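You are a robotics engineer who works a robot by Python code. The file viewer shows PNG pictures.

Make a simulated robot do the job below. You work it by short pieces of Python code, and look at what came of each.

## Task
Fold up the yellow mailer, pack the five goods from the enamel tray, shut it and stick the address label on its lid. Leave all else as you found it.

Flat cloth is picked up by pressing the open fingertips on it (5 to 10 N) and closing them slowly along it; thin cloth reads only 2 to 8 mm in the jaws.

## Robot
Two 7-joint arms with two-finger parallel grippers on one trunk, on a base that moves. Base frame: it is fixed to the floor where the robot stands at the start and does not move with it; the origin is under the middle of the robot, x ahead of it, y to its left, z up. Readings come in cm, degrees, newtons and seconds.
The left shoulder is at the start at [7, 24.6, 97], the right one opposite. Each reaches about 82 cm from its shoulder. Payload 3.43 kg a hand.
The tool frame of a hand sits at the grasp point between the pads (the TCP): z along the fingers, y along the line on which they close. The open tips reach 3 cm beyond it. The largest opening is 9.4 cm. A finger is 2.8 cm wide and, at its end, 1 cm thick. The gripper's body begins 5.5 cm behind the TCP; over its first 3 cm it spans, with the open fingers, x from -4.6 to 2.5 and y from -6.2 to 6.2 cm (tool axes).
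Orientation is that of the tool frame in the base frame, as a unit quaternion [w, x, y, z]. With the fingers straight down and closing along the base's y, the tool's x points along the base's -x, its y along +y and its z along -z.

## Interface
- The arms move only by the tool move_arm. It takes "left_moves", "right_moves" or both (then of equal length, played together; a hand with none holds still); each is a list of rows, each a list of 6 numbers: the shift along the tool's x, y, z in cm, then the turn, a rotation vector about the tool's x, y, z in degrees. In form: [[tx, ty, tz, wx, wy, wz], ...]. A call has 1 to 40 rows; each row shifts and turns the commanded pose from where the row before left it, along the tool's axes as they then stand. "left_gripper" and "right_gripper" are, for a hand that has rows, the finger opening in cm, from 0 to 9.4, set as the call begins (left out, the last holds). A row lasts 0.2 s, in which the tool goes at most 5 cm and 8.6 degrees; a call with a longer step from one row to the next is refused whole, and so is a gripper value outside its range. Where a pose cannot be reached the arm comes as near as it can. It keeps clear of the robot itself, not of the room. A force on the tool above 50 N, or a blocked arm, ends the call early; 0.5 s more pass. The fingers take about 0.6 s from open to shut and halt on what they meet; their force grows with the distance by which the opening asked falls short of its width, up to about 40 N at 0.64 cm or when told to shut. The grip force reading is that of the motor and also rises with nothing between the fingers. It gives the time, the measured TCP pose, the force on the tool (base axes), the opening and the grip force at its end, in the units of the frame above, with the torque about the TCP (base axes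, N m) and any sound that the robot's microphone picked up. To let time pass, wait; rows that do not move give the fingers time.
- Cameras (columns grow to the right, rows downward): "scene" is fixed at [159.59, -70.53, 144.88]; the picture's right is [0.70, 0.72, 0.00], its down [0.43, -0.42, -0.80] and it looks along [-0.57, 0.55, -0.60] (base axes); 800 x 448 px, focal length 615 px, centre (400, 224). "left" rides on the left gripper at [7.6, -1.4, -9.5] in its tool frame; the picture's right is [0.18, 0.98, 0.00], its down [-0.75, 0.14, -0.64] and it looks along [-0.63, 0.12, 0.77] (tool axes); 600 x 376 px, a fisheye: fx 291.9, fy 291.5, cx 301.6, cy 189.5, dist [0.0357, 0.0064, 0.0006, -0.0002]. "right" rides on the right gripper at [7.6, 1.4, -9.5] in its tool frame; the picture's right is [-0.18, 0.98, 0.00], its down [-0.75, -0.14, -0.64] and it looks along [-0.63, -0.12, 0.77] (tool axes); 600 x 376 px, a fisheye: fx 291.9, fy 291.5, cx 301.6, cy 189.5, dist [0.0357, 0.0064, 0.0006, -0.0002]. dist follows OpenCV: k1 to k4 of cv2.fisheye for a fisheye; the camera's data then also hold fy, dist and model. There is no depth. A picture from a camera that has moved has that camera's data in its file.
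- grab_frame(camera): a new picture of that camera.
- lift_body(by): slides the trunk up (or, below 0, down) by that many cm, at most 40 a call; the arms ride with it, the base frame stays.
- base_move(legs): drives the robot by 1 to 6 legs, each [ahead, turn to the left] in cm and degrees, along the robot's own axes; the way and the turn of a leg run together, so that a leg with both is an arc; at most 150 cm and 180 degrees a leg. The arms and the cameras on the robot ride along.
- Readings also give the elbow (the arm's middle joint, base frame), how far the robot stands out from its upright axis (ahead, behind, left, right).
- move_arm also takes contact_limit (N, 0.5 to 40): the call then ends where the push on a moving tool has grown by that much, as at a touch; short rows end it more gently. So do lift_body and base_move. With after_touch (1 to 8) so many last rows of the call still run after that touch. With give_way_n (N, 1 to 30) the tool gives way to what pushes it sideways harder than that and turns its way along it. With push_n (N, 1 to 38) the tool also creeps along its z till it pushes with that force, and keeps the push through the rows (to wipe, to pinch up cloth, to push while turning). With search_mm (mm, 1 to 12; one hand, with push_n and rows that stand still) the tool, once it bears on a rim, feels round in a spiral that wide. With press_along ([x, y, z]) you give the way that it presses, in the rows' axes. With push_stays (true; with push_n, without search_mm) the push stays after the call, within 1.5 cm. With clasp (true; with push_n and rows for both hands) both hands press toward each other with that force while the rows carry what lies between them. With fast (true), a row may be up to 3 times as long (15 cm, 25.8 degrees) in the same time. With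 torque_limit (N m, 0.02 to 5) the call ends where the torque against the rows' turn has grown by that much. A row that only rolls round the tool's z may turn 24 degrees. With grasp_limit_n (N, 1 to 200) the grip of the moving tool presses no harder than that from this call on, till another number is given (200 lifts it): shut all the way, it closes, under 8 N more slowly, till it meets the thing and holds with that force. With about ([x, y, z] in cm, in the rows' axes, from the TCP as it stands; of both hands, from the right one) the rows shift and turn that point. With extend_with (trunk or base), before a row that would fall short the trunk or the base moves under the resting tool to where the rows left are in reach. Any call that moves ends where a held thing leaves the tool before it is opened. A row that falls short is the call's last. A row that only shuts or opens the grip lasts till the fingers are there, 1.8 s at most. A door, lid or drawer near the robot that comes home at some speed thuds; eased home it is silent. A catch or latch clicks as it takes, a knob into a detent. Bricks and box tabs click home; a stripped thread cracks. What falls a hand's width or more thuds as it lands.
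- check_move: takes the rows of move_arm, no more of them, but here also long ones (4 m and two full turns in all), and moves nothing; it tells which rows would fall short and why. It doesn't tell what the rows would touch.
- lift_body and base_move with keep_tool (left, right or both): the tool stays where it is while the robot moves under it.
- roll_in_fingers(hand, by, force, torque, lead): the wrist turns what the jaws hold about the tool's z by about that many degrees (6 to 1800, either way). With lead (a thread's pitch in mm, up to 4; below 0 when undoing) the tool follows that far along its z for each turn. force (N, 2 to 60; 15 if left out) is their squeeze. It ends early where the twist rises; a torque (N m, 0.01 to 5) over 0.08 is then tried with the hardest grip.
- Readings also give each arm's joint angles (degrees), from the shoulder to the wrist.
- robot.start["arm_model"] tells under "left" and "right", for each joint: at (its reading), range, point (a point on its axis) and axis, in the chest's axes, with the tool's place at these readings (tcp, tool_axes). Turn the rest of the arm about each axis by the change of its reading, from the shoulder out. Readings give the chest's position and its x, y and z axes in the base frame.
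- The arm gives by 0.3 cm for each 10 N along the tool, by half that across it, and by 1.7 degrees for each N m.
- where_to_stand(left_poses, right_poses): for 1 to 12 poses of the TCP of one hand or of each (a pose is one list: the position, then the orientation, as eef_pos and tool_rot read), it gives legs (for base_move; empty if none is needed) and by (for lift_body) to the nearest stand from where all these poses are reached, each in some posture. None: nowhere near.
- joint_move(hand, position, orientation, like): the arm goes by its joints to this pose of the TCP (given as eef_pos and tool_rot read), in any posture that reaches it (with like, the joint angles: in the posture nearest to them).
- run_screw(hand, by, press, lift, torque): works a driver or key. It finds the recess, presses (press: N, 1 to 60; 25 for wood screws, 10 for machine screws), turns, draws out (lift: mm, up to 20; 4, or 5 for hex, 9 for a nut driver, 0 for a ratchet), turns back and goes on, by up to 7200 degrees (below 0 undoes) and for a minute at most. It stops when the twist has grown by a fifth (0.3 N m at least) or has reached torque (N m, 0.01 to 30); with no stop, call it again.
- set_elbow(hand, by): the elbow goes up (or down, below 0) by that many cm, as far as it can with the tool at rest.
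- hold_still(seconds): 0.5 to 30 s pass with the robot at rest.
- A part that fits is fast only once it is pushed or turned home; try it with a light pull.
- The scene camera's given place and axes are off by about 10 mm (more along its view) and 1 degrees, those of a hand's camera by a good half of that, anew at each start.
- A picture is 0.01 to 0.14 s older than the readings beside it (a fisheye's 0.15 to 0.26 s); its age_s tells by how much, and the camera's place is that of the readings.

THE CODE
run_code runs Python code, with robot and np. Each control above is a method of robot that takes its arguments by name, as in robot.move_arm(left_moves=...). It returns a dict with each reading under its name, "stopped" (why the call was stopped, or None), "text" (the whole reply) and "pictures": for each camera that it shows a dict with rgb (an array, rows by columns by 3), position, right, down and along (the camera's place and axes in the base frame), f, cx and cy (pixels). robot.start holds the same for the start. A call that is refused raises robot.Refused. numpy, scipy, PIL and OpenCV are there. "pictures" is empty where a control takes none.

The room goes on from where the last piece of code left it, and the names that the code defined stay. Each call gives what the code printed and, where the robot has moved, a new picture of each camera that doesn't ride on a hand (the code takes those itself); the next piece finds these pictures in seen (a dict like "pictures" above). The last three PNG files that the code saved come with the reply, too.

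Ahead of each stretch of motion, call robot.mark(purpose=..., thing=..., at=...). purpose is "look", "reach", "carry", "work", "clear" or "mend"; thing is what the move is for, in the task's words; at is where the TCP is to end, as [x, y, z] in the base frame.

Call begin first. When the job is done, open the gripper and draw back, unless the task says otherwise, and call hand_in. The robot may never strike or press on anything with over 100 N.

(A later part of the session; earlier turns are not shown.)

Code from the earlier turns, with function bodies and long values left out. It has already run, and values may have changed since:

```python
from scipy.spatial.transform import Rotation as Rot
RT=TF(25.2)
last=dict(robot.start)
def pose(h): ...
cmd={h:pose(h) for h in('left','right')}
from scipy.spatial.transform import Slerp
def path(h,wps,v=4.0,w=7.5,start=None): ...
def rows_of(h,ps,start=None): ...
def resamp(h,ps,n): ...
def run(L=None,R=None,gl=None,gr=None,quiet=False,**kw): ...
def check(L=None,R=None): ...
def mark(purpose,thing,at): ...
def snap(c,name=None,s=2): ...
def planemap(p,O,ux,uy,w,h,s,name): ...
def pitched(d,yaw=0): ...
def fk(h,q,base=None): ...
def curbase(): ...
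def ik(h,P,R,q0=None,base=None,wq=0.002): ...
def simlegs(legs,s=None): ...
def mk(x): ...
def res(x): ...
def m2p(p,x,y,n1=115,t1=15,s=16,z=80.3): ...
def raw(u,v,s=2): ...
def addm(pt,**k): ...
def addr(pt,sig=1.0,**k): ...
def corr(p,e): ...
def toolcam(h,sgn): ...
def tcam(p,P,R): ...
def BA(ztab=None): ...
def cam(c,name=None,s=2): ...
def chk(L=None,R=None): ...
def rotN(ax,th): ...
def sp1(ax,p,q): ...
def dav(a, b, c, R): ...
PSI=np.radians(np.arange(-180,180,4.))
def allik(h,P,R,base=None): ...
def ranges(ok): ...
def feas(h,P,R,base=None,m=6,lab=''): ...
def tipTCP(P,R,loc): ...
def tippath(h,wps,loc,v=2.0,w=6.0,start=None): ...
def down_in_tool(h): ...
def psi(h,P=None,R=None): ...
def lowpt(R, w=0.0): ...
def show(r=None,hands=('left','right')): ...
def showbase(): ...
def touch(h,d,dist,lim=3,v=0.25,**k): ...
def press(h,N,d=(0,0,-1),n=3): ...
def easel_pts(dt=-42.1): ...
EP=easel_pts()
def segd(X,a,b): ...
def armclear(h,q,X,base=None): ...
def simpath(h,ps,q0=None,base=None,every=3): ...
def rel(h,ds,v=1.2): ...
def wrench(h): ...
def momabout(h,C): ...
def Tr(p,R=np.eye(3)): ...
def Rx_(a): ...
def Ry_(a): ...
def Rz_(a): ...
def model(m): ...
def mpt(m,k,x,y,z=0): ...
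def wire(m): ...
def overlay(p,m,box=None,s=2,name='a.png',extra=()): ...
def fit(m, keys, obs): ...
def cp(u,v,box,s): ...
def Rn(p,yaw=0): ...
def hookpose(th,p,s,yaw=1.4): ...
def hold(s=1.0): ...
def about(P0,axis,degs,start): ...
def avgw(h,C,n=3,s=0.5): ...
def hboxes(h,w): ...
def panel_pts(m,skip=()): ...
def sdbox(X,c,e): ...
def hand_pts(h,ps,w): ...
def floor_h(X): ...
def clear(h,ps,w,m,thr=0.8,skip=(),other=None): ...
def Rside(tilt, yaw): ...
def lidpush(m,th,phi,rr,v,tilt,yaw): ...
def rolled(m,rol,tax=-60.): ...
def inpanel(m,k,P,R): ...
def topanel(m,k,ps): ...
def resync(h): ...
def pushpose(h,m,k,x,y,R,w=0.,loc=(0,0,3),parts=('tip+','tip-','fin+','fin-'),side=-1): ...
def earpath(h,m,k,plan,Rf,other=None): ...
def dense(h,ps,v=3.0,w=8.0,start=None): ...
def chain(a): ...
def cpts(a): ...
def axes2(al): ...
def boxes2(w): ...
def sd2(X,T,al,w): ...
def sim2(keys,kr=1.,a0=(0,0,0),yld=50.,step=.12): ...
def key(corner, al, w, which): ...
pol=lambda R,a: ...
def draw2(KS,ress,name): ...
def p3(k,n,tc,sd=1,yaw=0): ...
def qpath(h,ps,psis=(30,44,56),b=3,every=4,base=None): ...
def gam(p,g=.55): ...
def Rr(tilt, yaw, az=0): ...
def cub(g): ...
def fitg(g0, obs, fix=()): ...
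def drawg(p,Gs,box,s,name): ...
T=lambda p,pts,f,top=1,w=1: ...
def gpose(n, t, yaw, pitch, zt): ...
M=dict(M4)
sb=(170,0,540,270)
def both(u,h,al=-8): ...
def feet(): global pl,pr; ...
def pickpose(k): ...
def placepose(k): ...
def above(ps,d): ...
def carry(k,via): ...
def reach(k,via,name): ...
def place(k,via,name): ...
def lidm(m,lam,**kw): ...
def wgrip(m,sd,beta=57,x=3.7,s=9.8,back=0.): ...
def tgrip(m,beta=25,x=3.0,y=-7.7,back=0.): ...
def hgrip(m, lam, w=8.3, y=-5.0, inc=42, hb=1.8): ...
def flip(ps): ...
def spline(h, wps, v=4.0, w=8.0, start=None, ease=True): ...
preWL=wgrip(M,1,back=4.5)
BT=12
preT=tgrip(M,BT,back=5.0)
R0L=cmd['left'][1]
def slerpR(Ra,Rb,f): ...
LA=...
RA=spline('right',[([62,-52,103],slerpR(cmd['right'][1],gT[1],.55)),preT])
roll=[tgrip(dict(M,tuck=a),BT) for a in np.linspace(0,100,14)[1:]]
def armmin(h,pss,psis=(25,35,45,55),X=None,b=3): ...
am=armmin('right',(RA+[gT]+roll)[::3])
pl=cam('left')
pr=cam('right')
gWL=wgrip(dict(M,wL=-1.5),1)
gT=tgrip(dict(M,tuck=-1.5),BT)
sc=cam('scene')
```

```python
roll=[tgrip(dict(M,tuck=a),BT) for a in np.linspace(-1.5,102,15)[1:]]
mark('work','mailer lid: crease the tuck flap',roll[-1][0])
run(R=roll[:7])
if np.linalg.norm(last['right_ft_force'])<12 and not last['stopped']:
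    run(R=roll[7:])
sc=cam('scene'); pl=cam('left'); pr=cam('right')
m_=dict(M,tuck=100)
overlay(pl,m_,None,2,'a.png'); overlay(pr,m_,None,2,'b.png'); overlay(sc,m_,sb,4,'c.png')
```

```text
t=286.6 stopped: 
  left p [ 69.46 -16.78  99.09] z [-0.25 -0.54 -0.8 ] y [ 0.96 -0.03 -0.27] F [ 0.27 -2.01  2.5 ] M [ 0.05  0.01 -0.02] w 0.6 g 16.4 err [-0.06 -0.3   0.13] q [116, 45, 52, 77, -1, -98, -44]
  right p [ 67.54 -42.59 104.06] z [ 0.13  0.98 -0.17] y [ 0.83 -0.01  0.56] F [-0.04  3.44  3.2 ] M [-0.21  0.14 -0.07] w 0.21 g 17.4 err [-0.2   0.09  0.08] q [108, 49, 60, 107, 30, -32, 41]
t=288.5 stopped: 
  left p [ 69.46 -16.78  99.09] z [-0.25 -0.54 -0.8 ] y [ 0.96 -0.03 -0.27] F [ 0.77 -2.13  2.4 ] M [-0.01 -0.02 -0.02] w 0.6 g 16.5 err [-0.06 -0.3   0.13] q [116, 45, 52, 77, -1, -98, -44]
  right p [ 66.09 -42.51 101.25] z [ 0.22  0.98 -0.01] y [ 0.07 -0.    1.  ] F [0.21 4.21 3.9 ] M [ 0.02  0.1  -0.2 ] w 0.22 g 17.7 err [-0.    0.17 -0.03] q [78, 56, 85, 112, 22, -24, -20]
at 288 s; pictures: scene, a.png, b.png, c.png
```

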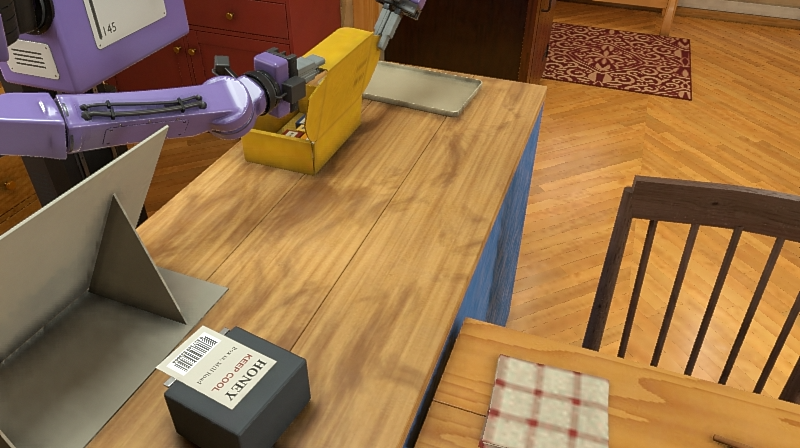

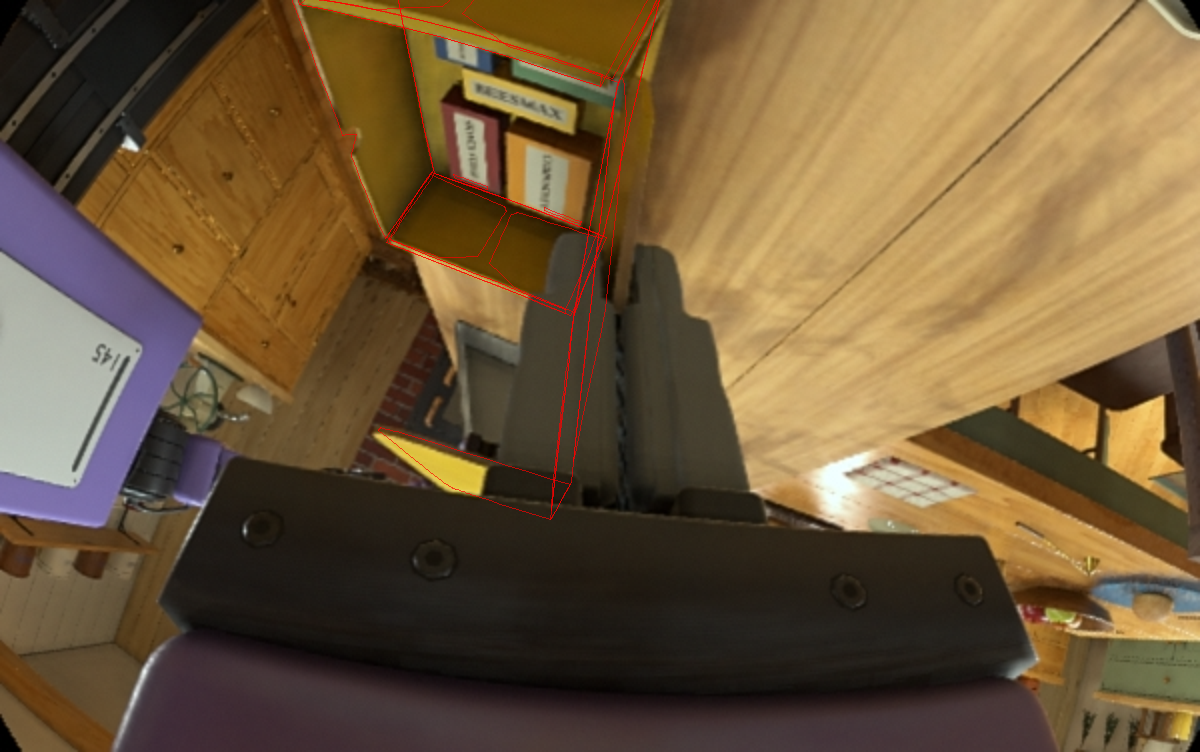

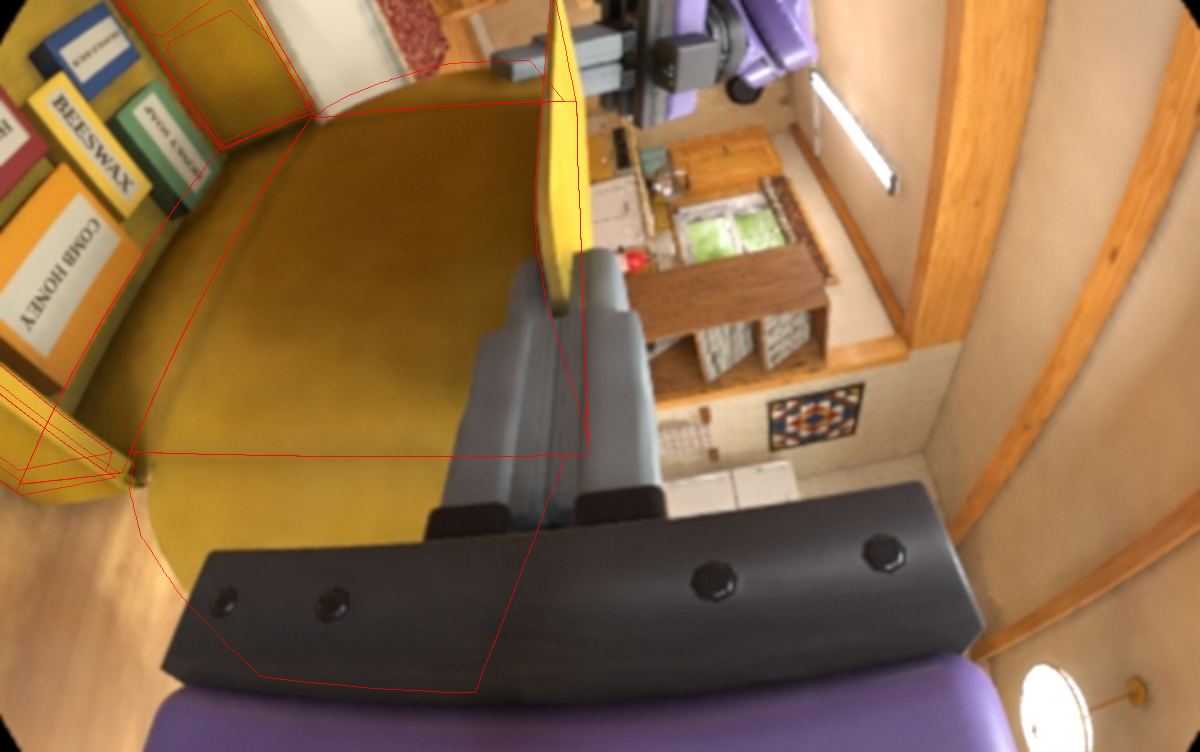

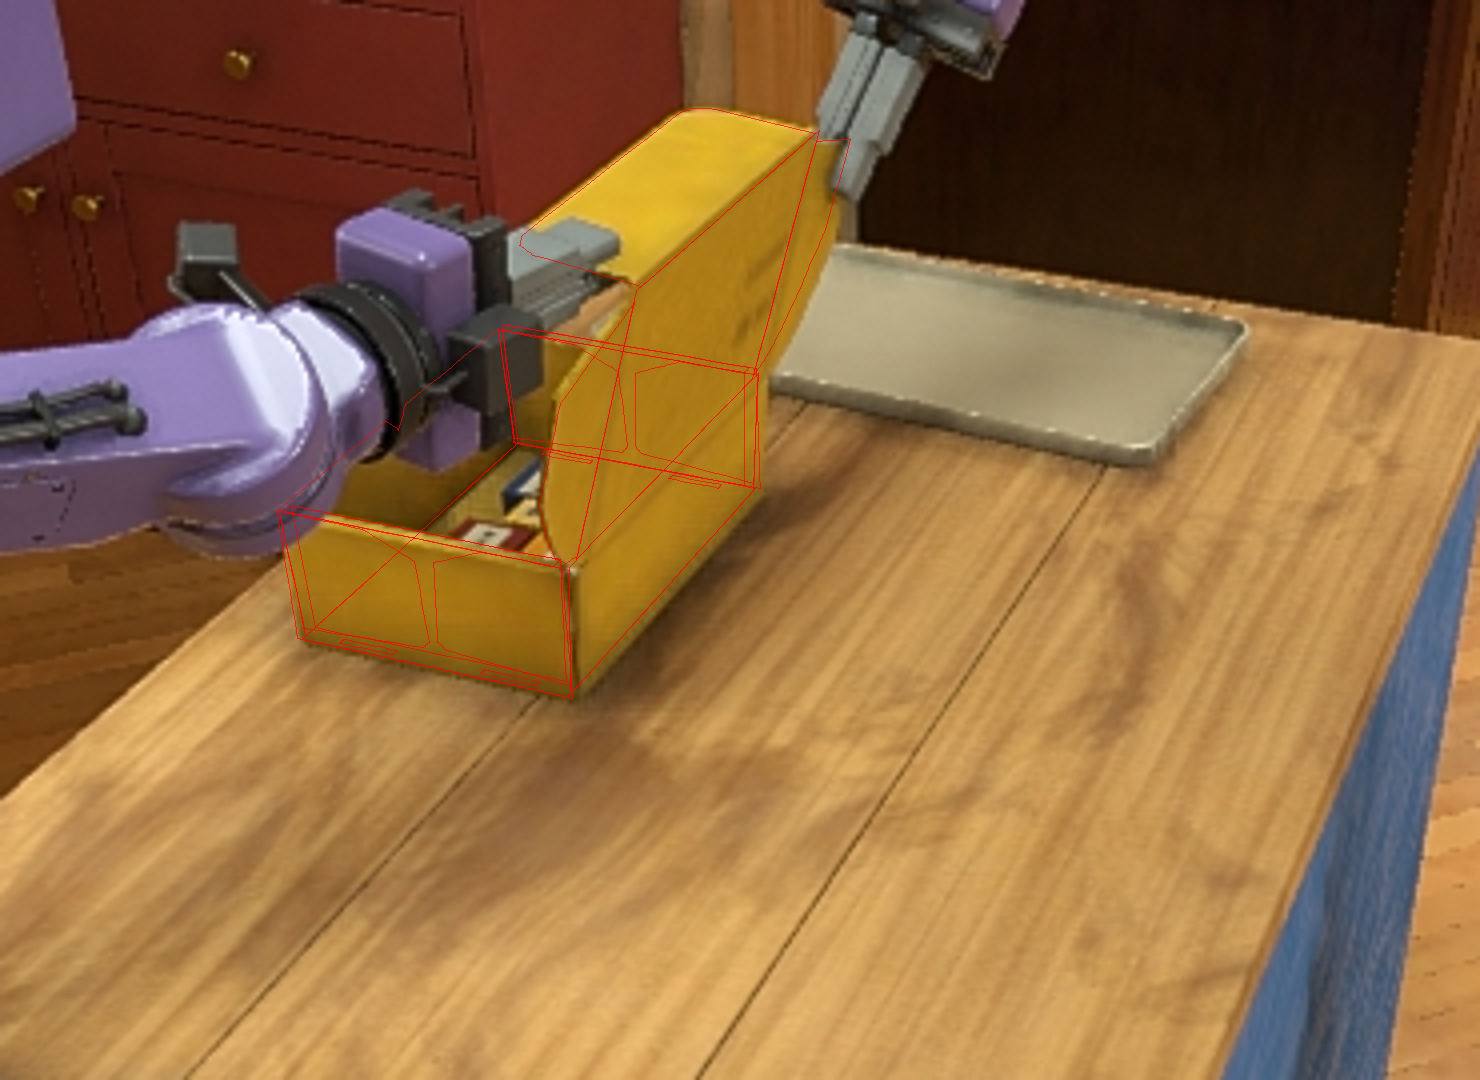

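```python
print(psi('right'),armclear('right',np.array(last['right_joint angles']),EP), RT.T@np.array(last['right_elbow']) if 'right_elbow' in last else [k for k in last if 'elb' in k])
m1=dict(M,tuck=55)
gWR=wgrip(M,-1,x=3.9,s=10.15); preWR=wgrip(M,-1,x=3.9,s=10.15,back=4.3)
P0,R0_=cmd['right']
RB=spline('right',[(P0+[-.1,-.5,.2],R0_,.5),(P0+[-.6,-4.5,1.6],R0_,1.6),([65.5,-50.5,105],slerpR(R0_,gWR[1],.35)),([68.5,-51,105],slerpR(R0_,gWR[1],.8)),preWR])
for i,ps in enumerate(RB): print('R',i,ps[0],clear('right',ps,4.5,m1 if i>1 else dict(M,tuck=85)))
print(clear('right',gWR,4.5,m1),'|',clear('right',gWR,.3,m1))
print(chk(R=RB+[gWR]))
qpath('right',RB+[gWR],psis=(40,60,80),every=3)
print(armmin('right',RB[::2],psis=(40,60,70,80,90)))
```

```text
(np.int64(3), 88) 3.5206683557944594 [ 42.67 -87.79 108.3 ]
R 0 [ 66.01 -43.09 101.45] 
R 1 [ 65.84 -44.16 101.81] 
R 2 [ 65.6  -45.87 102.37] 
R 3 [ 65.5  -47.25 102.92] 
R 4 [ 65.5  -48.24 103.48] 
R 5 [ 65.5  -49.14 104.09] 
R 6 [ 65.5  -49.88 104.63] wrist|easel:1.7
R 7 [ 65.5  -50.38 104.95] wrist|easel:1.2
R 8 [ 65.54 -50.58 105.  ] 
R 9 [ 65.82 -50.71 105.  ] 
R 10 [ 66.3  -50.82 105.  ] 
R 11 [ 66.92 -50.91 105.  ] 
R 12 [ 67.6  -50.97 105.  ] 
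R 13 [ 68.26 -51.   105.  ] 
R 14 [ 68.89 -50.93 104.81] 
R 15 [ 69.57 -50.62 103.94] 
R 16 [ 70.3  -50.19 102.8 ] 
 | tip+|wR:0.0 tip-|wR:0.1 fin+|wR:0.4 fin-|wR:0.4
every row is in reach
0 [ 66.01 -43.09 101.45]  | [127, 31, 25, 112, 98, -60, -50] m43 | [115, 46, 42, 112, 75, -43, -49] m55 | [91, 56, 70, 112, 42, -29, -33] m77
3 [ 65.5  -47.25 102.92]  | [133, 36, 19, 115, 91, -62, -45] m36 | [121, 52, 37, 115, 67, -45, -41] m48 | [95, 63, 68, 115, 34, -33, -22] m75
6 [ 65.5  -49.88 104.63]  | [137, 37, 19, 107, 68, -68, -37] m33 | [126, 52, 37, 107, 43, -57, -26] m44 | [100, 62, 70, 107, 14, -52, -7] m69
9 [ 65.82 -50.71 105.  ]  | [137, 35, 22, 99, 52, -74, -36] m32 | [126, 48, 42, 99, 28, -68, -23] m44 | [103, 57, 72, 99, 6, -68, -6] m66
12 [ 67.6  -50.97 105.  ]  | [135, 30, 28, 89, 39, -80, -38] m35 | [124, 42, 48, 89, 17, -78, -24] m46 | [105, 49, 74, 89, -1, -83, -9] m65
15 [ 69.57 -50.62 103.94]  | [133, 25, 33, 83, 24, -81, -44] m37 | [122, 36, 52, 83, 5, -84, -30] m48 | [105, 42, 77, 83, -11, -91, -16] m64
17 [ 69.32 -47.84  99.33]  | [128, 22, 35, 84, 15, -72, -49] m41 | [117, 32, 54, 84, -5, -76, -34] m53 | [101, 38, 78, 84, -21, -86, -20] m60
[np.float64(2.1), np.float64(1.2), np.float64(0.8), np.float64(0.2), np.float64(-0.0)]
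at 288 s; pictures: scene
```

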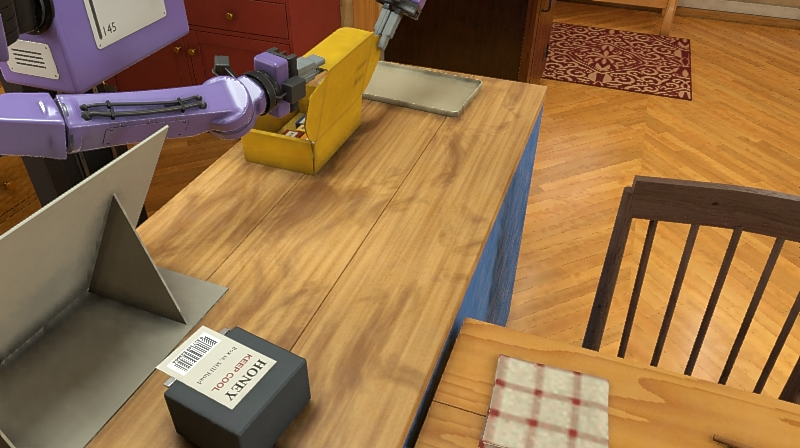

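```python
def tipspline(h,wps,loc=(0,0,3),v=4.0,w=8.0,start=None):
    a=start or cmd[h]; loc=np.array(loc,float)
    for k in range(8):
        o=[(p-R@loc,R) for p,R in spline(h,wps,v*0.9**k,w*0.97**k,start=(a[0]+a[1]@loc,a[1]))]
        rows=np.array(rows_of(h,o,a))
        if np.linalg.norm(rows[:,:3],axis=1).max()<4.95: return o
def tipof(ps): return ps[0]+ps[1][:,2]*3
T0=tipof(cmd['right']); print(T0)
Ra=Rx_(-24)@R0_
RB=tipspline('right',[(T0+[-.1,-.4,.1],Rx_(-3)@R0_,.4),(T0+[-.5,-3.6,1.0],Ra,1.3),([66.8,-46.3,102.8],slerpR(Ra,gWR[1],.5)),([68.6,-48,102],slerpR(Ra,gWR[1],.85)),(tipof(preWR),gWR[1])])
for i,ps in enumerate(RB): print('R',i,ps[0],ps[1][:,2],clear('right',ps,4.5,m1 if i>1 else dict(M,tuck=85)))
print(chk(R=RB+[gWR]))
print(armmin('right',RB[::2],psis=(40,60,70,80,90)))
```

```text
[ 66.73 -39.75 101.24]
R 0 [ 66.01 -43.01 101.5 ] [ 0.21  0.98 -0.06] 
R 1 [ 65.86 -43.87 102.11] [ 0.21  0.96 -0.18] 
R 2 [ 65.67 -45.16 102.9 ] [ 0.21  0.93 -0.3 ] tip+|tuck:-0.3
R 3 [ 65.62 -46.09 103.49] [ 0.21  0.89 -0.41] tip+|tuck:0.4
R 4 [ 65.82 -46.75 103.69] [ 0.15  0.89 -0.43] 
R 5 [ 66.06 -47.28 103.89] [ 0.09  0.89 -0.45] 
R 6 [ 66.32 -47.71 104.08] [ 0.03  0.88 -0.48] 
R 7 [ 66.59 -48.08 104.25] [-0.02  0.86 -0.51] 
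R 8 [ 66.87 -48.42 104.4 ] [-0.07  0.84 -0.54] 
R 9 [ 67.15 -48.75 104.53] [-0.11  0.81 -0.58] 
R 10 [ 67.53 -49.08 104.58] [-0.15  0.77 -0.61] 
R 11 [ 68.04 -49.38 104.55] [-0.18  0.74 -0.65] 
R 12 [ 68.61 -49.65 104.44] [-0.21  0.69 -0.69] 
R 13 [ 69.17 -49.88 104.25] [-0.22  0.65 -0.73] 
R 14 [ 69.72 -50.05 103.76] [-0.23  0.6  -0.77] 
R 15 [ 70.3  -50.19 102.8 ] [-0.23  0.55 -0.81] 
every row is in reach
[np.float64(7.0), np.float64(5.3), np.float64(4.7), np.float64(4.1), np.float64(3.7)]
at 288 s; pictures: scene
```

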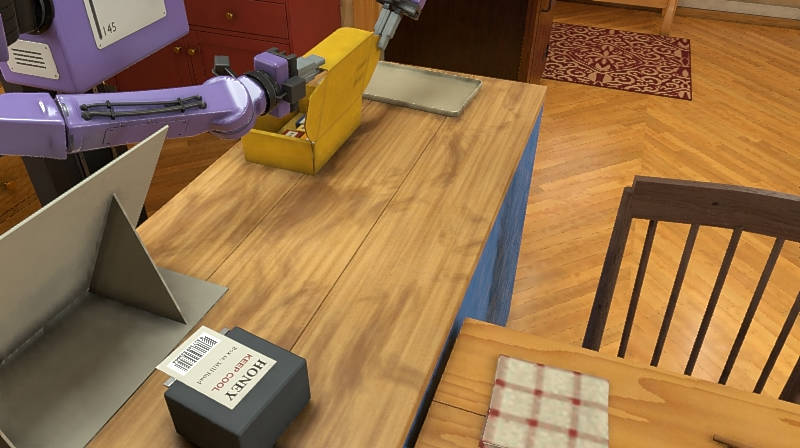

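```python
mark('reach','mailer lid: right wing',gWR[0])
run(R=RB,gr=4.5)
print(psi('right'))
sc=cam('scene'); pr=cam('right')
overlay(pr,m1,None,2,'b.png'); overlay(sc,m1,sb,4,'c.png')
```

```text
t=292.1 stopped: 
  left p [ 69.53 -16.76  99.07] z [-0.25 -0.54 -0.8 ] y [ 0.96 -0.03 -0.27] F [0.21 0.45 2.7 ] M [0.08 0.02 0.01] w 0.6 g 16.6 err [ 0.01 -0.28  0.11] q [116, 45, 52, 77, -1, -98, -44]
  right p [ 70.14 -50.06 102.88] z [-0.23  0.55 -0.8 ] y [-0.96  0.    0.28] F [-0.48 -0.32  0.1 ] M [0.01 0.02 0.01] w 4.53 g 0.1 err [-0.16  0.13  0.08] q [114, 36, 62, 82, -7, -86, -28]
(np.int64(3), 68)
at 292 s; pictures: scene, b.png, c.png
```

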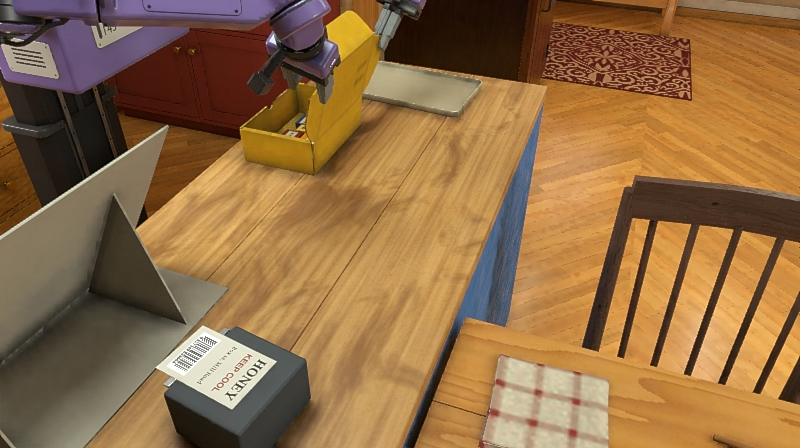

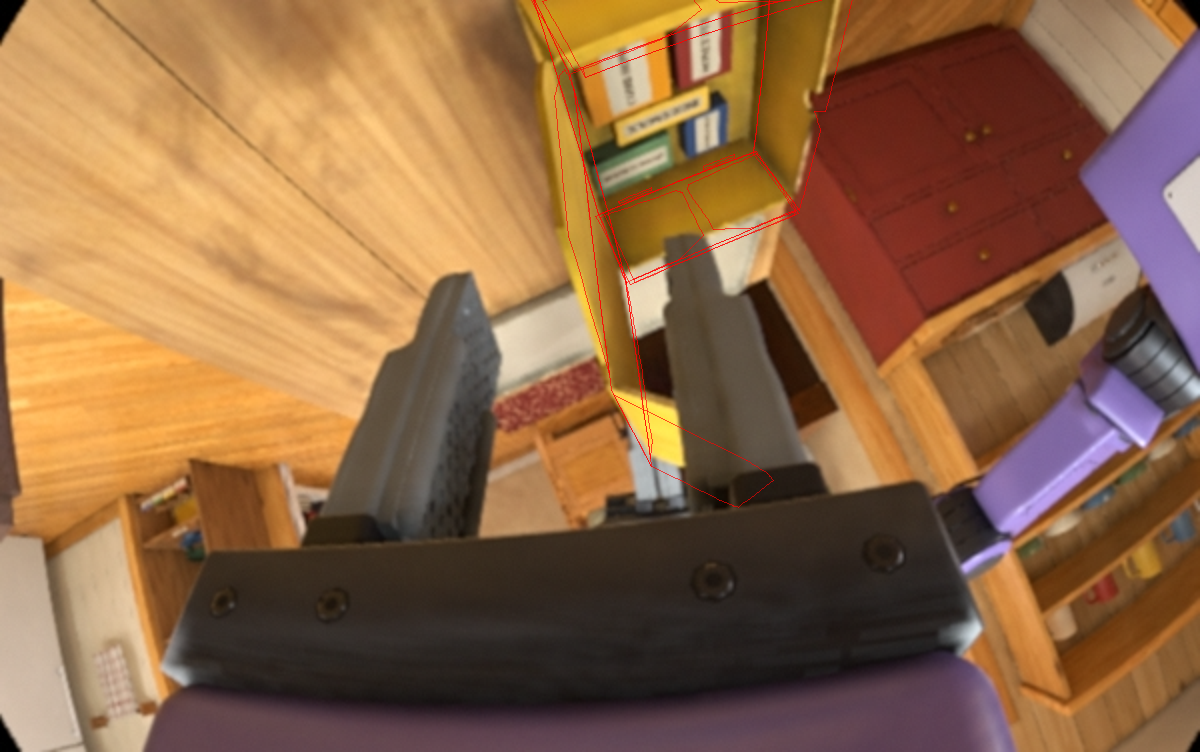

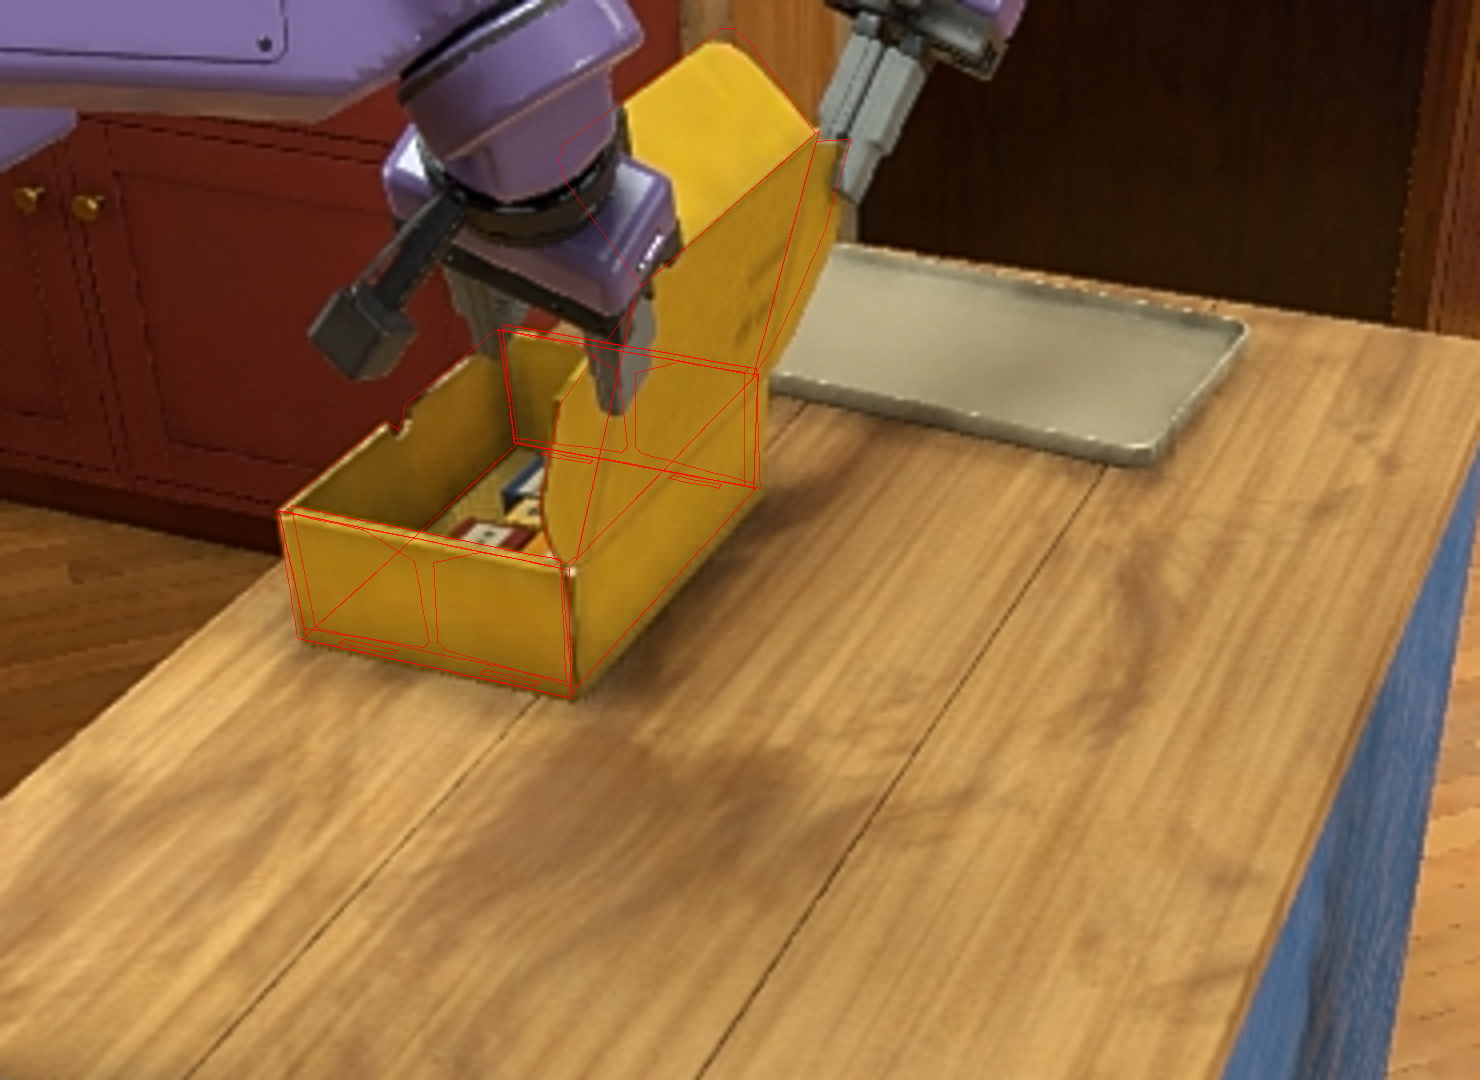

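```python
M=lidm(dict(M,n=58.42,tuck=61),104.7)
gWR=wgrip(M,-1,x=3.9,s=10.15)
locL=topanel(dict(M,wL=0),'wL',cmd['left']); print('left in wing frame',locL[0],locL[0]+locL[1][:,2]*3)
def wroll(h,m,a,loc): 
    k='wL' if h=='left' else 'wR'; return inpanel(dict(m,**{k:a}),k,*loc)
locR=topanel(M,'wR',gWR)
for a in (0,30,60,80,90,97,105,112):
    m_=dict(M,wL=a,wR=a); pL_=wroll('left',M,a,locL); pR_=wroll('right',M,a,locR)
    print(a,pL_[0],clear('left',pL_,.6,m_,thr=1.2,skip=('wL',),other=('right',pR_,.2)),'||',pR_[0],clear('right',pR_,.2,m_,thr=1.2,skip=('wR',)))
Lw_=[wroll('left',M,a,locL) for a in np.linspace(0,100,14)[1:]]; Rw_=[wroll('right',M,a,locR) for a in np.linspace(0,100,14)[1:]]
print(chk(L=[cmd['left']]+Lw_,R=[gWR]+Rw_))
qpath('right',Rw_,psis=(30,50,68),every=4); qpath('left',Lw_,psis=(30,50,68),every=4)
overlay(pr,M,None,2,'b.png'); overlay(sc,M,sb,4,'c.png')
```

```text
left in wing frame [  5.33 -12.23  -0.21] [ 3.69 -9.71 -0.11]
0 [ 69.52 -16.48  98.96]  || [ 69.37 -47.84  99.41] 
30 [ 66.92 -17.08  99.64]  || [ 66.68 -47.14 100.11] 
60 [ 64.95 -18.94 100.15]  || [ 64.7  -45.14 100.64] 
80 [ 64.26 -20.65 100.33]  || [ 64.04 -43.34 100.81] 
90 [ 64.14 -21.57 100.36] body|tuck:0.9 bump|tuck:1.0 || [ 63.95 -42.38 100.84] 
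97 [ 64.15 -22.22 100.36] body|tuck:0.6 bump|tuck:0.8 fin-|tuck:1.0 || [ 63.98 -41.7  100.83] body|tuck:0.9 fin+|tuck:0.9
105 [ 64.26 -22.96 100.33] body|tuck:0.1 bump|tuck:0.6 fin-|tuck:0.6 wrist|OTHER:1.1 body|OTHER:2.2 || [ 64.11 -40.94 100.8 ] body|tuck:0.3 fin+|tuck:0.6 fin-|tuck:0.9 bump|tuck:1.0
112 [ 64.43 -23.58 100.28] wrist|OTHER:-1.0 body|tuck:-0.4 body|OTHER:0.0 cam|OTHER:0.2 fin-|tuck:0.3 bump|tuck:0.6 fin+|tuck:0.9 ring|OTHER:1.5 || [ 64.31 -40.3  100.75] body|tuck:-0.2 fin+|tuck:0.2 fin-|tuck:0.7 bump|tuck:1.0
every row is in reach
0 [ 68.65 -47.8   99.6 ]  | [137, 16, 25, 91, 24, -63, -54] m33 | [128, 29, 41, 91, 0, -64, -37] m41 | [114, 38, 62, 91, -20, -72, -21] m56
4 [ 66.02 -46.69 100.29]  | [148, 17, 28, 108, 0, -39, -15] m22 | [137, 31, 43, 108, -29, -47, 10] m33 | [120, 41, 63, 108, -47, -61, 27] m50
8 [ 64.32 -44.34 100.74]  | [149, 13, 38, 113, -36, -41, 54] m20 | [136, 25, 52, 113, -53, -57, 71] m33 | [118, 34, 70, 113, -63, -75, 81] m51
12 [ 64.01 -41.42 100.82]  | [144, 3, 47, 104, -39, -65, 102] m26 | [130, 13, 60, 104, -50, -81, 114] m36 | [114, 19, 76, 104, -57, -100, 124] m42
12 [ 64.01 -41.42 100.82]  | [144, 3, 47, 104, -39, -65, 102] m26 | [130, 13, 60, 104, -50, -81, 114] m36 | [114, 19, 76, 104, -57, -100, 124] m42
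0 [ 68.83 -16.5   99.14]  | [137, 27, 13, 83, 27, -83, -64] m33 | [130, 40, 30, 83, 8, -85, -50] m39 | [117, 50, 54, 83, -8, -92, -36] m53
4 [ 66.27 -17.49  99.81]  | [153, 27, 8, 105, 13, -54, -42] m17 | [147, 44, 22, 105, -12, -58, -22] m22 | [133, 58, 44, 105, -30, -70, -4] m36
8 [ 64.56 -19.7  100.25]  | [160, 25, 12, 119, -18, -37, 10] m9 | [153, 42, 25, 119, -42, -50, 33] m16 | [137, 57, 46, 119, -55, -67, 47] m32
12 [ 64.18 -22.5  100.35]  | [156, 21, 25, 120, -45, -49, 76] m13 | [145, 36, 39, 120, -57, -67, 90] m24 | [127, 48, 60, 120, -63, -87, 99] m43
12 [ 64.18 -22.5  100.35]  | [156, 21, 25, 120, -45, -49, 76] m13 | [145, 36, 39, 120, -57, -67, 90] m24 | [127, 48, 60, 120, -63, -87, 99] m43
at 292 s; pictures: scene, b.png, c.png
```

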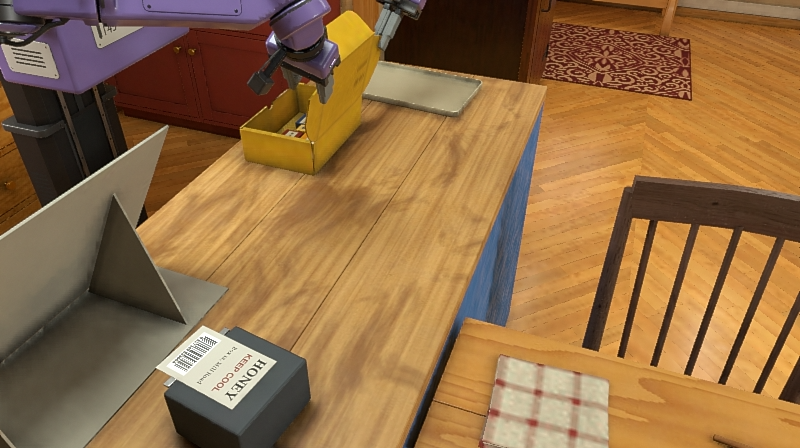

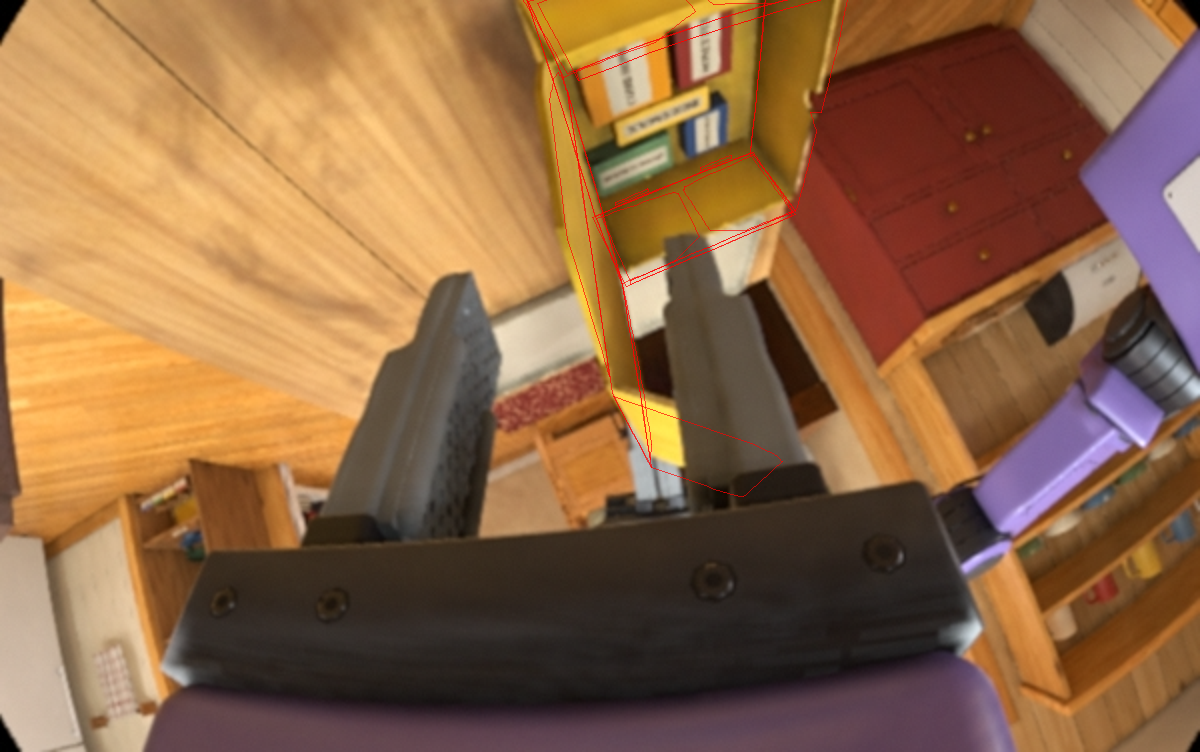

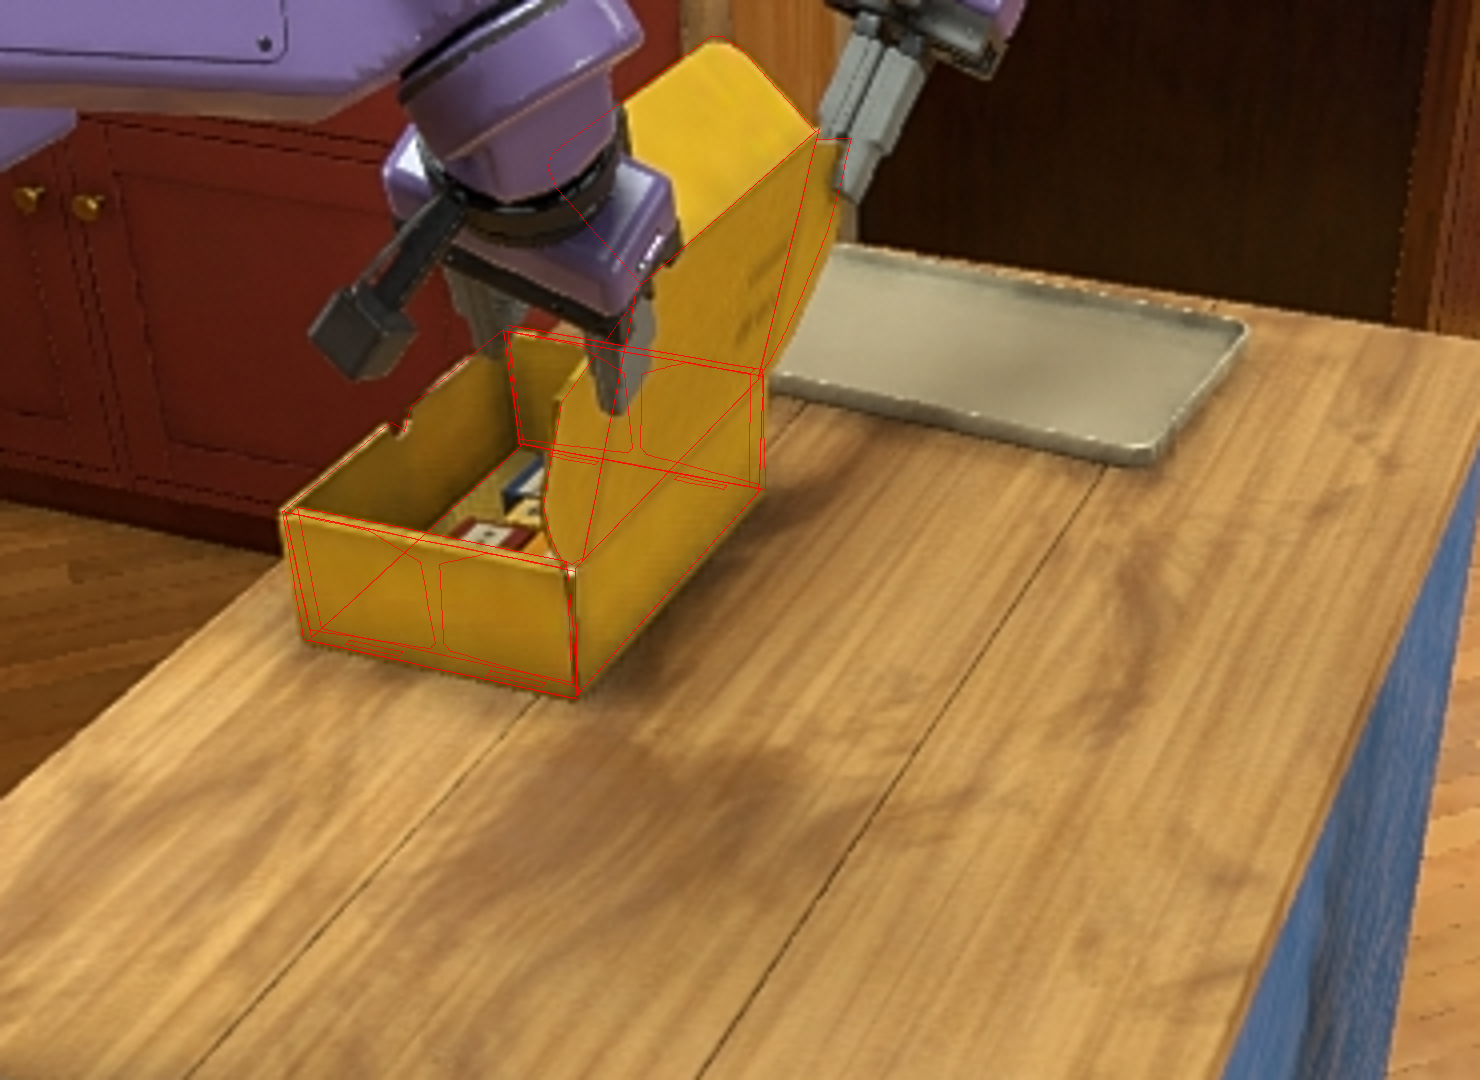

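```python
b0=curbase(); print(b0)
def wpose(h,lam,a,loc,m=None): return wroll(h,lidm(m or M,lam),a,loc)
for dn_,dz_ in ((0,0),(-10,0),(-16,0),(-16,-10),(-22,-10),(-22,0)):
    base=(b0[0]+dn_,b0[1],b0[2],b0[3]+dz_); print('--- base',dn_,dz_)
    for lam in (104,80,60,45):
        for h,loc in (('left',locL),('right',locR)):
            ps=wpose(h,lam,95,loc); r=allik(h,*ps,base)
            if r is None: print(lam,h,'out'); continue
            q,mg,elb=r; ok=mg[3]>8; k=np.argmax(mg[3])
            print(lam,h,'psi',ranges(ok) if ok.any() else None,np.round(q[3,k]).astype(int).tolist(),int(mg[3,k]),end=' ; ' if h=='left' else '\n')
```

```text
(np.float64(16.386544784454497), np.float64(-41.31955529803131), 1.6000000000000014, np.float64(112.96))
--- base 0 0
104 left psi 20..120 [106, 56, 82, 121, -67, -99, 98] 64 ; 104 right psi 0..116 [104, 24, 86, 107, -62, -108, 124] 46
80 left out
80 right psi 8..112,176..176 [143, 5, 55, 128, -82, -71, 147] 24
60 left out
60 right psi -172..-152,132..144 [-14, -6, 125, 134, 148, -95, 66] 16
45 left out
45 right psi -180..-132,48..56,128..128,164..176 [-10, 11, 117, 130, 134, -89, 88] 29
--- base -10 0
104 left psi -12..128 [102, 44, 83, 97, -68, -95, 85] 63 ; 104 right psi 4..140 [96, 18, 91, 84, -68, -109, 108] 40
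80 left psi 0..120 [107, 57, 71, 126, -106, -80, 104] 58 ; 80 right psi 4..160 [80, 24, 98, 112, -99, -120, 129] 42
60 left psi -8..0,40..120 [128, 44, 32, 138, -143, -78, 148] 20 ; 60 right psi 60..136 [66, 24, 93, 122, -130, -128, 138] 33
45 left psi 0..24 [129, 0, 13, 137, -138, -104, -152] 19 ; 45 right psi -180..-160,92..108,164..176 [69, 22, 76, 120, -144, -132, 154] 17
--- base -16 0
104 left psi -12..132 [97, 35, 89, 80, -69, -96, 77] 58 ; 104 right psi 8..140 [96, 10, 91, 66, -70, -104, 94] 33
80 left psi -4..124 [108, 50, 68, 113, -104, -72, 98] 59 ; 80 right psi 8..152 [88, 22, 92, 100, -102, -104, 118] 45
60 left psi -8..-4,32..124 [120, 45, 41, 126, -144, -71, 138] 20 ; 60 right psi 28..132 [81, 24, 83, 112, -128, -110, 136] 35
45 left psi -4..16 [130, -6, 10, 126, -143, -90, -154] 16 ; 45 right psi -180..-180,76..100,164..176 [79, 21, 71, 112, -144, -118, 152] 19
--- base -16 -10
104 left psi -16..132 [107, 32, 90, 73, -58, -107, 78] 54 ; 104 right psi 4..136 [107, 7, 91, 57, -57, -113, 93] 29
80 left psi 12..124 [108, 51, 84, 110, -89, -86, 92] 61 ; 80 right psi 0..144 [103, 21, 91, 97, -86, -106, 116] 44
60 left psi 16..120 [116, 57, 65, 129, -125, -76, 115] 38 ; 60 right psi 4..148 [81, 24, 100, 114, -117, -121, 128] 42
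45 left psi -8..4,44..84 [134, 41, 32, 135, -150, -82, 155] 13 ; 45 right psi 56..116 [83, 24, 84, 119, -135, -122, 142] 29
--- base -22 -10
104 left psi -20..136 [105, 19, 90, 48, -59, -105, 64] 41 ; 104 right out
80 left psi -12..128 [106, 43, 84, 96, -90, -81, 83] 62 ; 80 right psi 4..140 [102, 17, 90, 82, -90, -98, 104] 39
60 left psi 12..124 [121, 48, 57, 116, -126, -65, 113] 38 ; 60 right psi 4..148 [96, 23, 85, 103, -117, -101, 124] 45
45 left psi -8..-4,36..76 [133, 32, 30, 122, -152, -72, 157] 12 ; 45 right psi 36..112 [97, 21, 72, 108, -133, -105, 143] 28
--- base -22 0
104 left psi -16..136 [96, 23, 89, 57, -69, -93, 65] 46 ; 104 right psi 20..140 [96, -3, 90, 36, -71, -99, 77] 20
80 left psi -12..128 [104, 43, 71, 98, -102, -67, 89] 61 ; 80 right psi 8..148 [88, 18, 92, 85, -105, -95, 107] 40
60 left psi 24..128 [112, 43, 50, 113, -143, -64, 128] 20 ; 60 right psi 12..128 [95, 19, 71, 100, -126, -93, 134] 37
45 left psi -4..8 [128, -9, 7, 115, -147, -78, -157] 14 ; 45 right psi 56..92,164..168 [88, 17, 65, 101, -144, -104, 151] 20
at 292 s; pictures: none, as the robot has not moved
```

```python
for (bn,bt,byaw) in ((76.5,-26,0),(76.5,-32,0),(73,-32,0)):
  for dz_ in (0,-8,-16):
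    base=(b0[0],b0[1],b0[2],b0[3]+dz_); print('--- box',bn,bt,'trunk',dz_)
    for lam in (70,52):
        for h,loc in (('left',locL),('right',locR)):
            ps=wpose(h,lam,95,loc,dict(M,n=bn,t=bt)); r=allik(h,*ps,base)
            if r is None: print(lam,h,'out'); continue
            q,mg,elb=r; ok=mg[3]>10; k=np.argmax(mg[3])
            print(lam,h,'psi',ranges(ok) if ok.any() else None,np.round(q[3,k]).astype(int).tolist(),int(mg[3,k]),end=' ; ' if h=='left' else '\n')
print([l for l in last['text'].split('\n') if l.startswith(('stands','trunk','chest','left joints','right joints'))])
```

```text
--- box 76.5 -26 trunk 0
70 left psi 16..112 [87, 64, 85, 118, -126, -68, 93] 38 ; 70 right psi 24..148 [82, 11, 91, 93, -117, -107, 124] 34
52 left psi None [136, -16, -5, 124, -160, -69, -142] 4 ; 52 right psi 52..112 [82, 11, 77, 99, -135, -111, 144] 28
--- box 76.5 -26 trunk -8
70 left psi -12..-12,8..112 [115, 62, 68, 118, -110, -68, 91] 53 ; 70 right psi 16..152 [94, 11, 91, 94, -104, -108, 124] 34
52 left psi 56..108 [46, 67, 127, 129, -150, -71, 93] 14 ; 52 right psi 24..124 [85, 13, 87, 104, -128, -117, 137] 34
--- box 76.5 -26 trunk -16
70 left psi 48..116 [110, 62, 86, 115, -96, -80, 84] 59 ; 70 right psi 8..144 [107, 11, 91, 90, -92, -108, 120] 33
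52 left psi 48..108 [77, 70, 108, 130, -132, -74, 95] 31 ; 52 right psi 12..136 [94, 13, 91, 104, -116, -119, 134] 35
--- box 76.5 -32 trunk 0
70 left psi 12..124 [110, 49, 60, 117, -124, -67, 111] 40 ; 70 right psi 12..152 [85, 23, 88, 103, -116, -103, 124] 46
52 left psi -4..0,44..48 [137, -8, 8, 123, -149, -69, -160] 11 ; 52 right psi 56..108 [85, 21, 73, 109, -136, -108, 145] 27
--- box 76.5 -32 trunk -8
70 left psi 0..120 [114, 52, 69, 117, -109, -73, 101] 54 ; 70 right psi 4..144 [95, 23, 91, 103, -104, -106, 122] 46
52 left psi -8..-8,36..120 [130, 43, 38, 128, -144, -72, 142] 19 ; 52 right psi 32..124 [88, 24, 83, 114, -128, -113, 137] 34
--- box 76.5 -32 trunk -16
70 left psi 36..120 [111, 52, 85, 114, -97, -84, 94] 58 ; 70 right psi 8..136 [108, 22, 90, 100, -92, -105, 119] 45
52 left psi 28..116 [124, 56, 59, 129, -130, -75, 119] 34 ; 52 right psi 4..140 [86, 24, 98, 114, -121, -119, 128] 42
--- box 73 -32 trunk 0
70 left psi 16..120 [107, 54, 63, 125, -125, -73, 113] 39 ; 70 right psi 12..152 [73, 24, 98, 110, -119, -115, 125] 45
52 left psi -4..4,48..52 [139, -9, 10, 130, -146, -75, -157] 14 ; 52 right psi 68..112 [79, 23, 78, 115, -137, -117, 146] 26
--- box 73 -32 trunk -8
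70 left psi 24..120 [111, 57, 74, 125, -109, -79, 104] 54 ; 70 right psi 4..148 [87, 24, 99, 110, -103, -119, 127] 44
52 left psi -8..-4,36..120 [137, 42, 32, 135, -143, -75, 148] 20 ; 52 right psi 48..128 [76, 25, 93, 120, -130, -124, 136] 33
--- box 73 -32 trunk -16
70 left psi 44..116 [113, 56, 86, 121, -95, -88, 98] 57 ; 70 right psi 16..140 [108, 24, 91, 107, -88, -111, 125] 46
52 left psi 40..116 [122, 61, 64, 136, -128, -81, 119] 35 ; 52 right psi 12..140 [86, 24, 98, 120, -116, -128, 135] 35
["right joints allow a turn about the tool's z of: [240.0, -190.0]", 'trunk travel left (down, up): [-71.0, 13.0]', 'stands out: [65.2, 27.2, 51.2, 47.3]', 'chest position: [32.42, -30.41, 112.96]', 'chest axes: [[0.8938, 0.4484, -0.0002], [-0.4484, 0.8938, 0.0001], [0.0002, 0.0, 1.0]]']
at 292 s; pictures: none, as the robot has not moved
```

```python
gWR=wgrip(M,-1,x=3.9,s=10.1); locR=topanel(M,'wR',gWR)
mark('reach','mailer lid: right wing',gWR[0])
run(R=path('right',[gWR],v=1.3),quiet=True)
run(R=[gWR],gr=0,grasp_limit_n=22)
ang=np.linspace(0,96,14)[1:]
Lw_=[wroll('left',M,a,locL) for a in ang]; Rw_=[wroll('right',M,a,locR) for a in ang]
if 0.1<last['right_gripper_width']<0.8:
    mark('work','mailer lid: fold both wings in',Rw_[-1][0])
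    run(L=Lw_[:7],R=Rw_[:7])
    if max(np.linalg.norm(last[h+'_ft_force']) for h in('left','right'))<12 and not last['stopped']:
        run(L=Lw_[7:],R=Rw_[7:])
sc=cam('scene'); pl=cam('left'); pr=cam('right')
m_=dict(M,wL=96,wR=96)
overlay(pl,m_,None,2,'a.png'); overlay(pr,m_,None,2,'b.png'); overlay(sc,m_,sb,4,'c.png')
print(psi('left'),psi('right'))
```

```text
t=295.5 stopped: 
  left p [ 69.66 -16.62  99.  ] z [-0.25 -0.54 -0.8 ] y [ 0.96 -0.03 -0.27] F [ 0.19 -0.53  1.7 ] M [-0.01  0.06  0.  ] w 0.6 g 16.7 err [ 0.14 -0.14  0.04] q [116, 45, 52, 76, -1, -98, -44]
  right p [ 69.29 -47.74  99.25] z [-0.21  0.55 -0.81] y [-0.97  0.    0.26] F [ 0.9 -0.2 -0.1] M [ 0.04 -0.14 -0.05] w 0.18 g 35.2 err [-0.06  0.11 -0.11] q [112, 35, 62, 85, -12, -78, -30]
t=297.5 stopped: 
  left p [ 65.51 -18.4  100.14] z [ 0.18 -0.36 -0.91] y [ 0.62  0.77 -0.18] F [ 0.21  2.33 -0.8 ] M [0.02 0.04 0.02] w 0.59 g 16.4 err [ 0.11 -0.08  0.1 ] q [145, 54, 32, 112, -36, -59, 10]
  right p [ 65.11 -45.7  100.34] z [ 0.2   0.34 -0.92] y [-0.6   0.78  0.16] F [ 0.4  -1.96 -1.6 ] M [-0.09  0.03  0.01] w 0.19 g 20.9 err [-0.02  0.09 -0.13] q [142, 25, 40, 112, -35, -42, 30]
t=299.3 stopped: 
  left p [ 64.01 -22.17 100.49] z [ 0.32  0.02 -0.95] y [-0.08  1.   -0.  ] F [1.89 1.21 3.3 ] M [ 0.01  0.   -0.04] w 0.58 g 15.8 err [-0.14 -0.05  0.13] q [158, 21, 23, 120, -43, -46, 68]
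  right p [ 63.89 -41.79 100.78] z [ 0.31 -0.06 -0.95] y [ 0.1   0.99 -0.02] F [-1.89 -3.09  0.3 ] M [-0.12 -0.14 -0.02] w 0.19 g 21.1 err [-0.07  0.01 -0.01] q [156, -9, 35, 105, -18, -48, 77]
(np.int64(3), 28) (np.int64(3), 8)
at 299 s; pictures: scene, a.png, b.png, c.png
```

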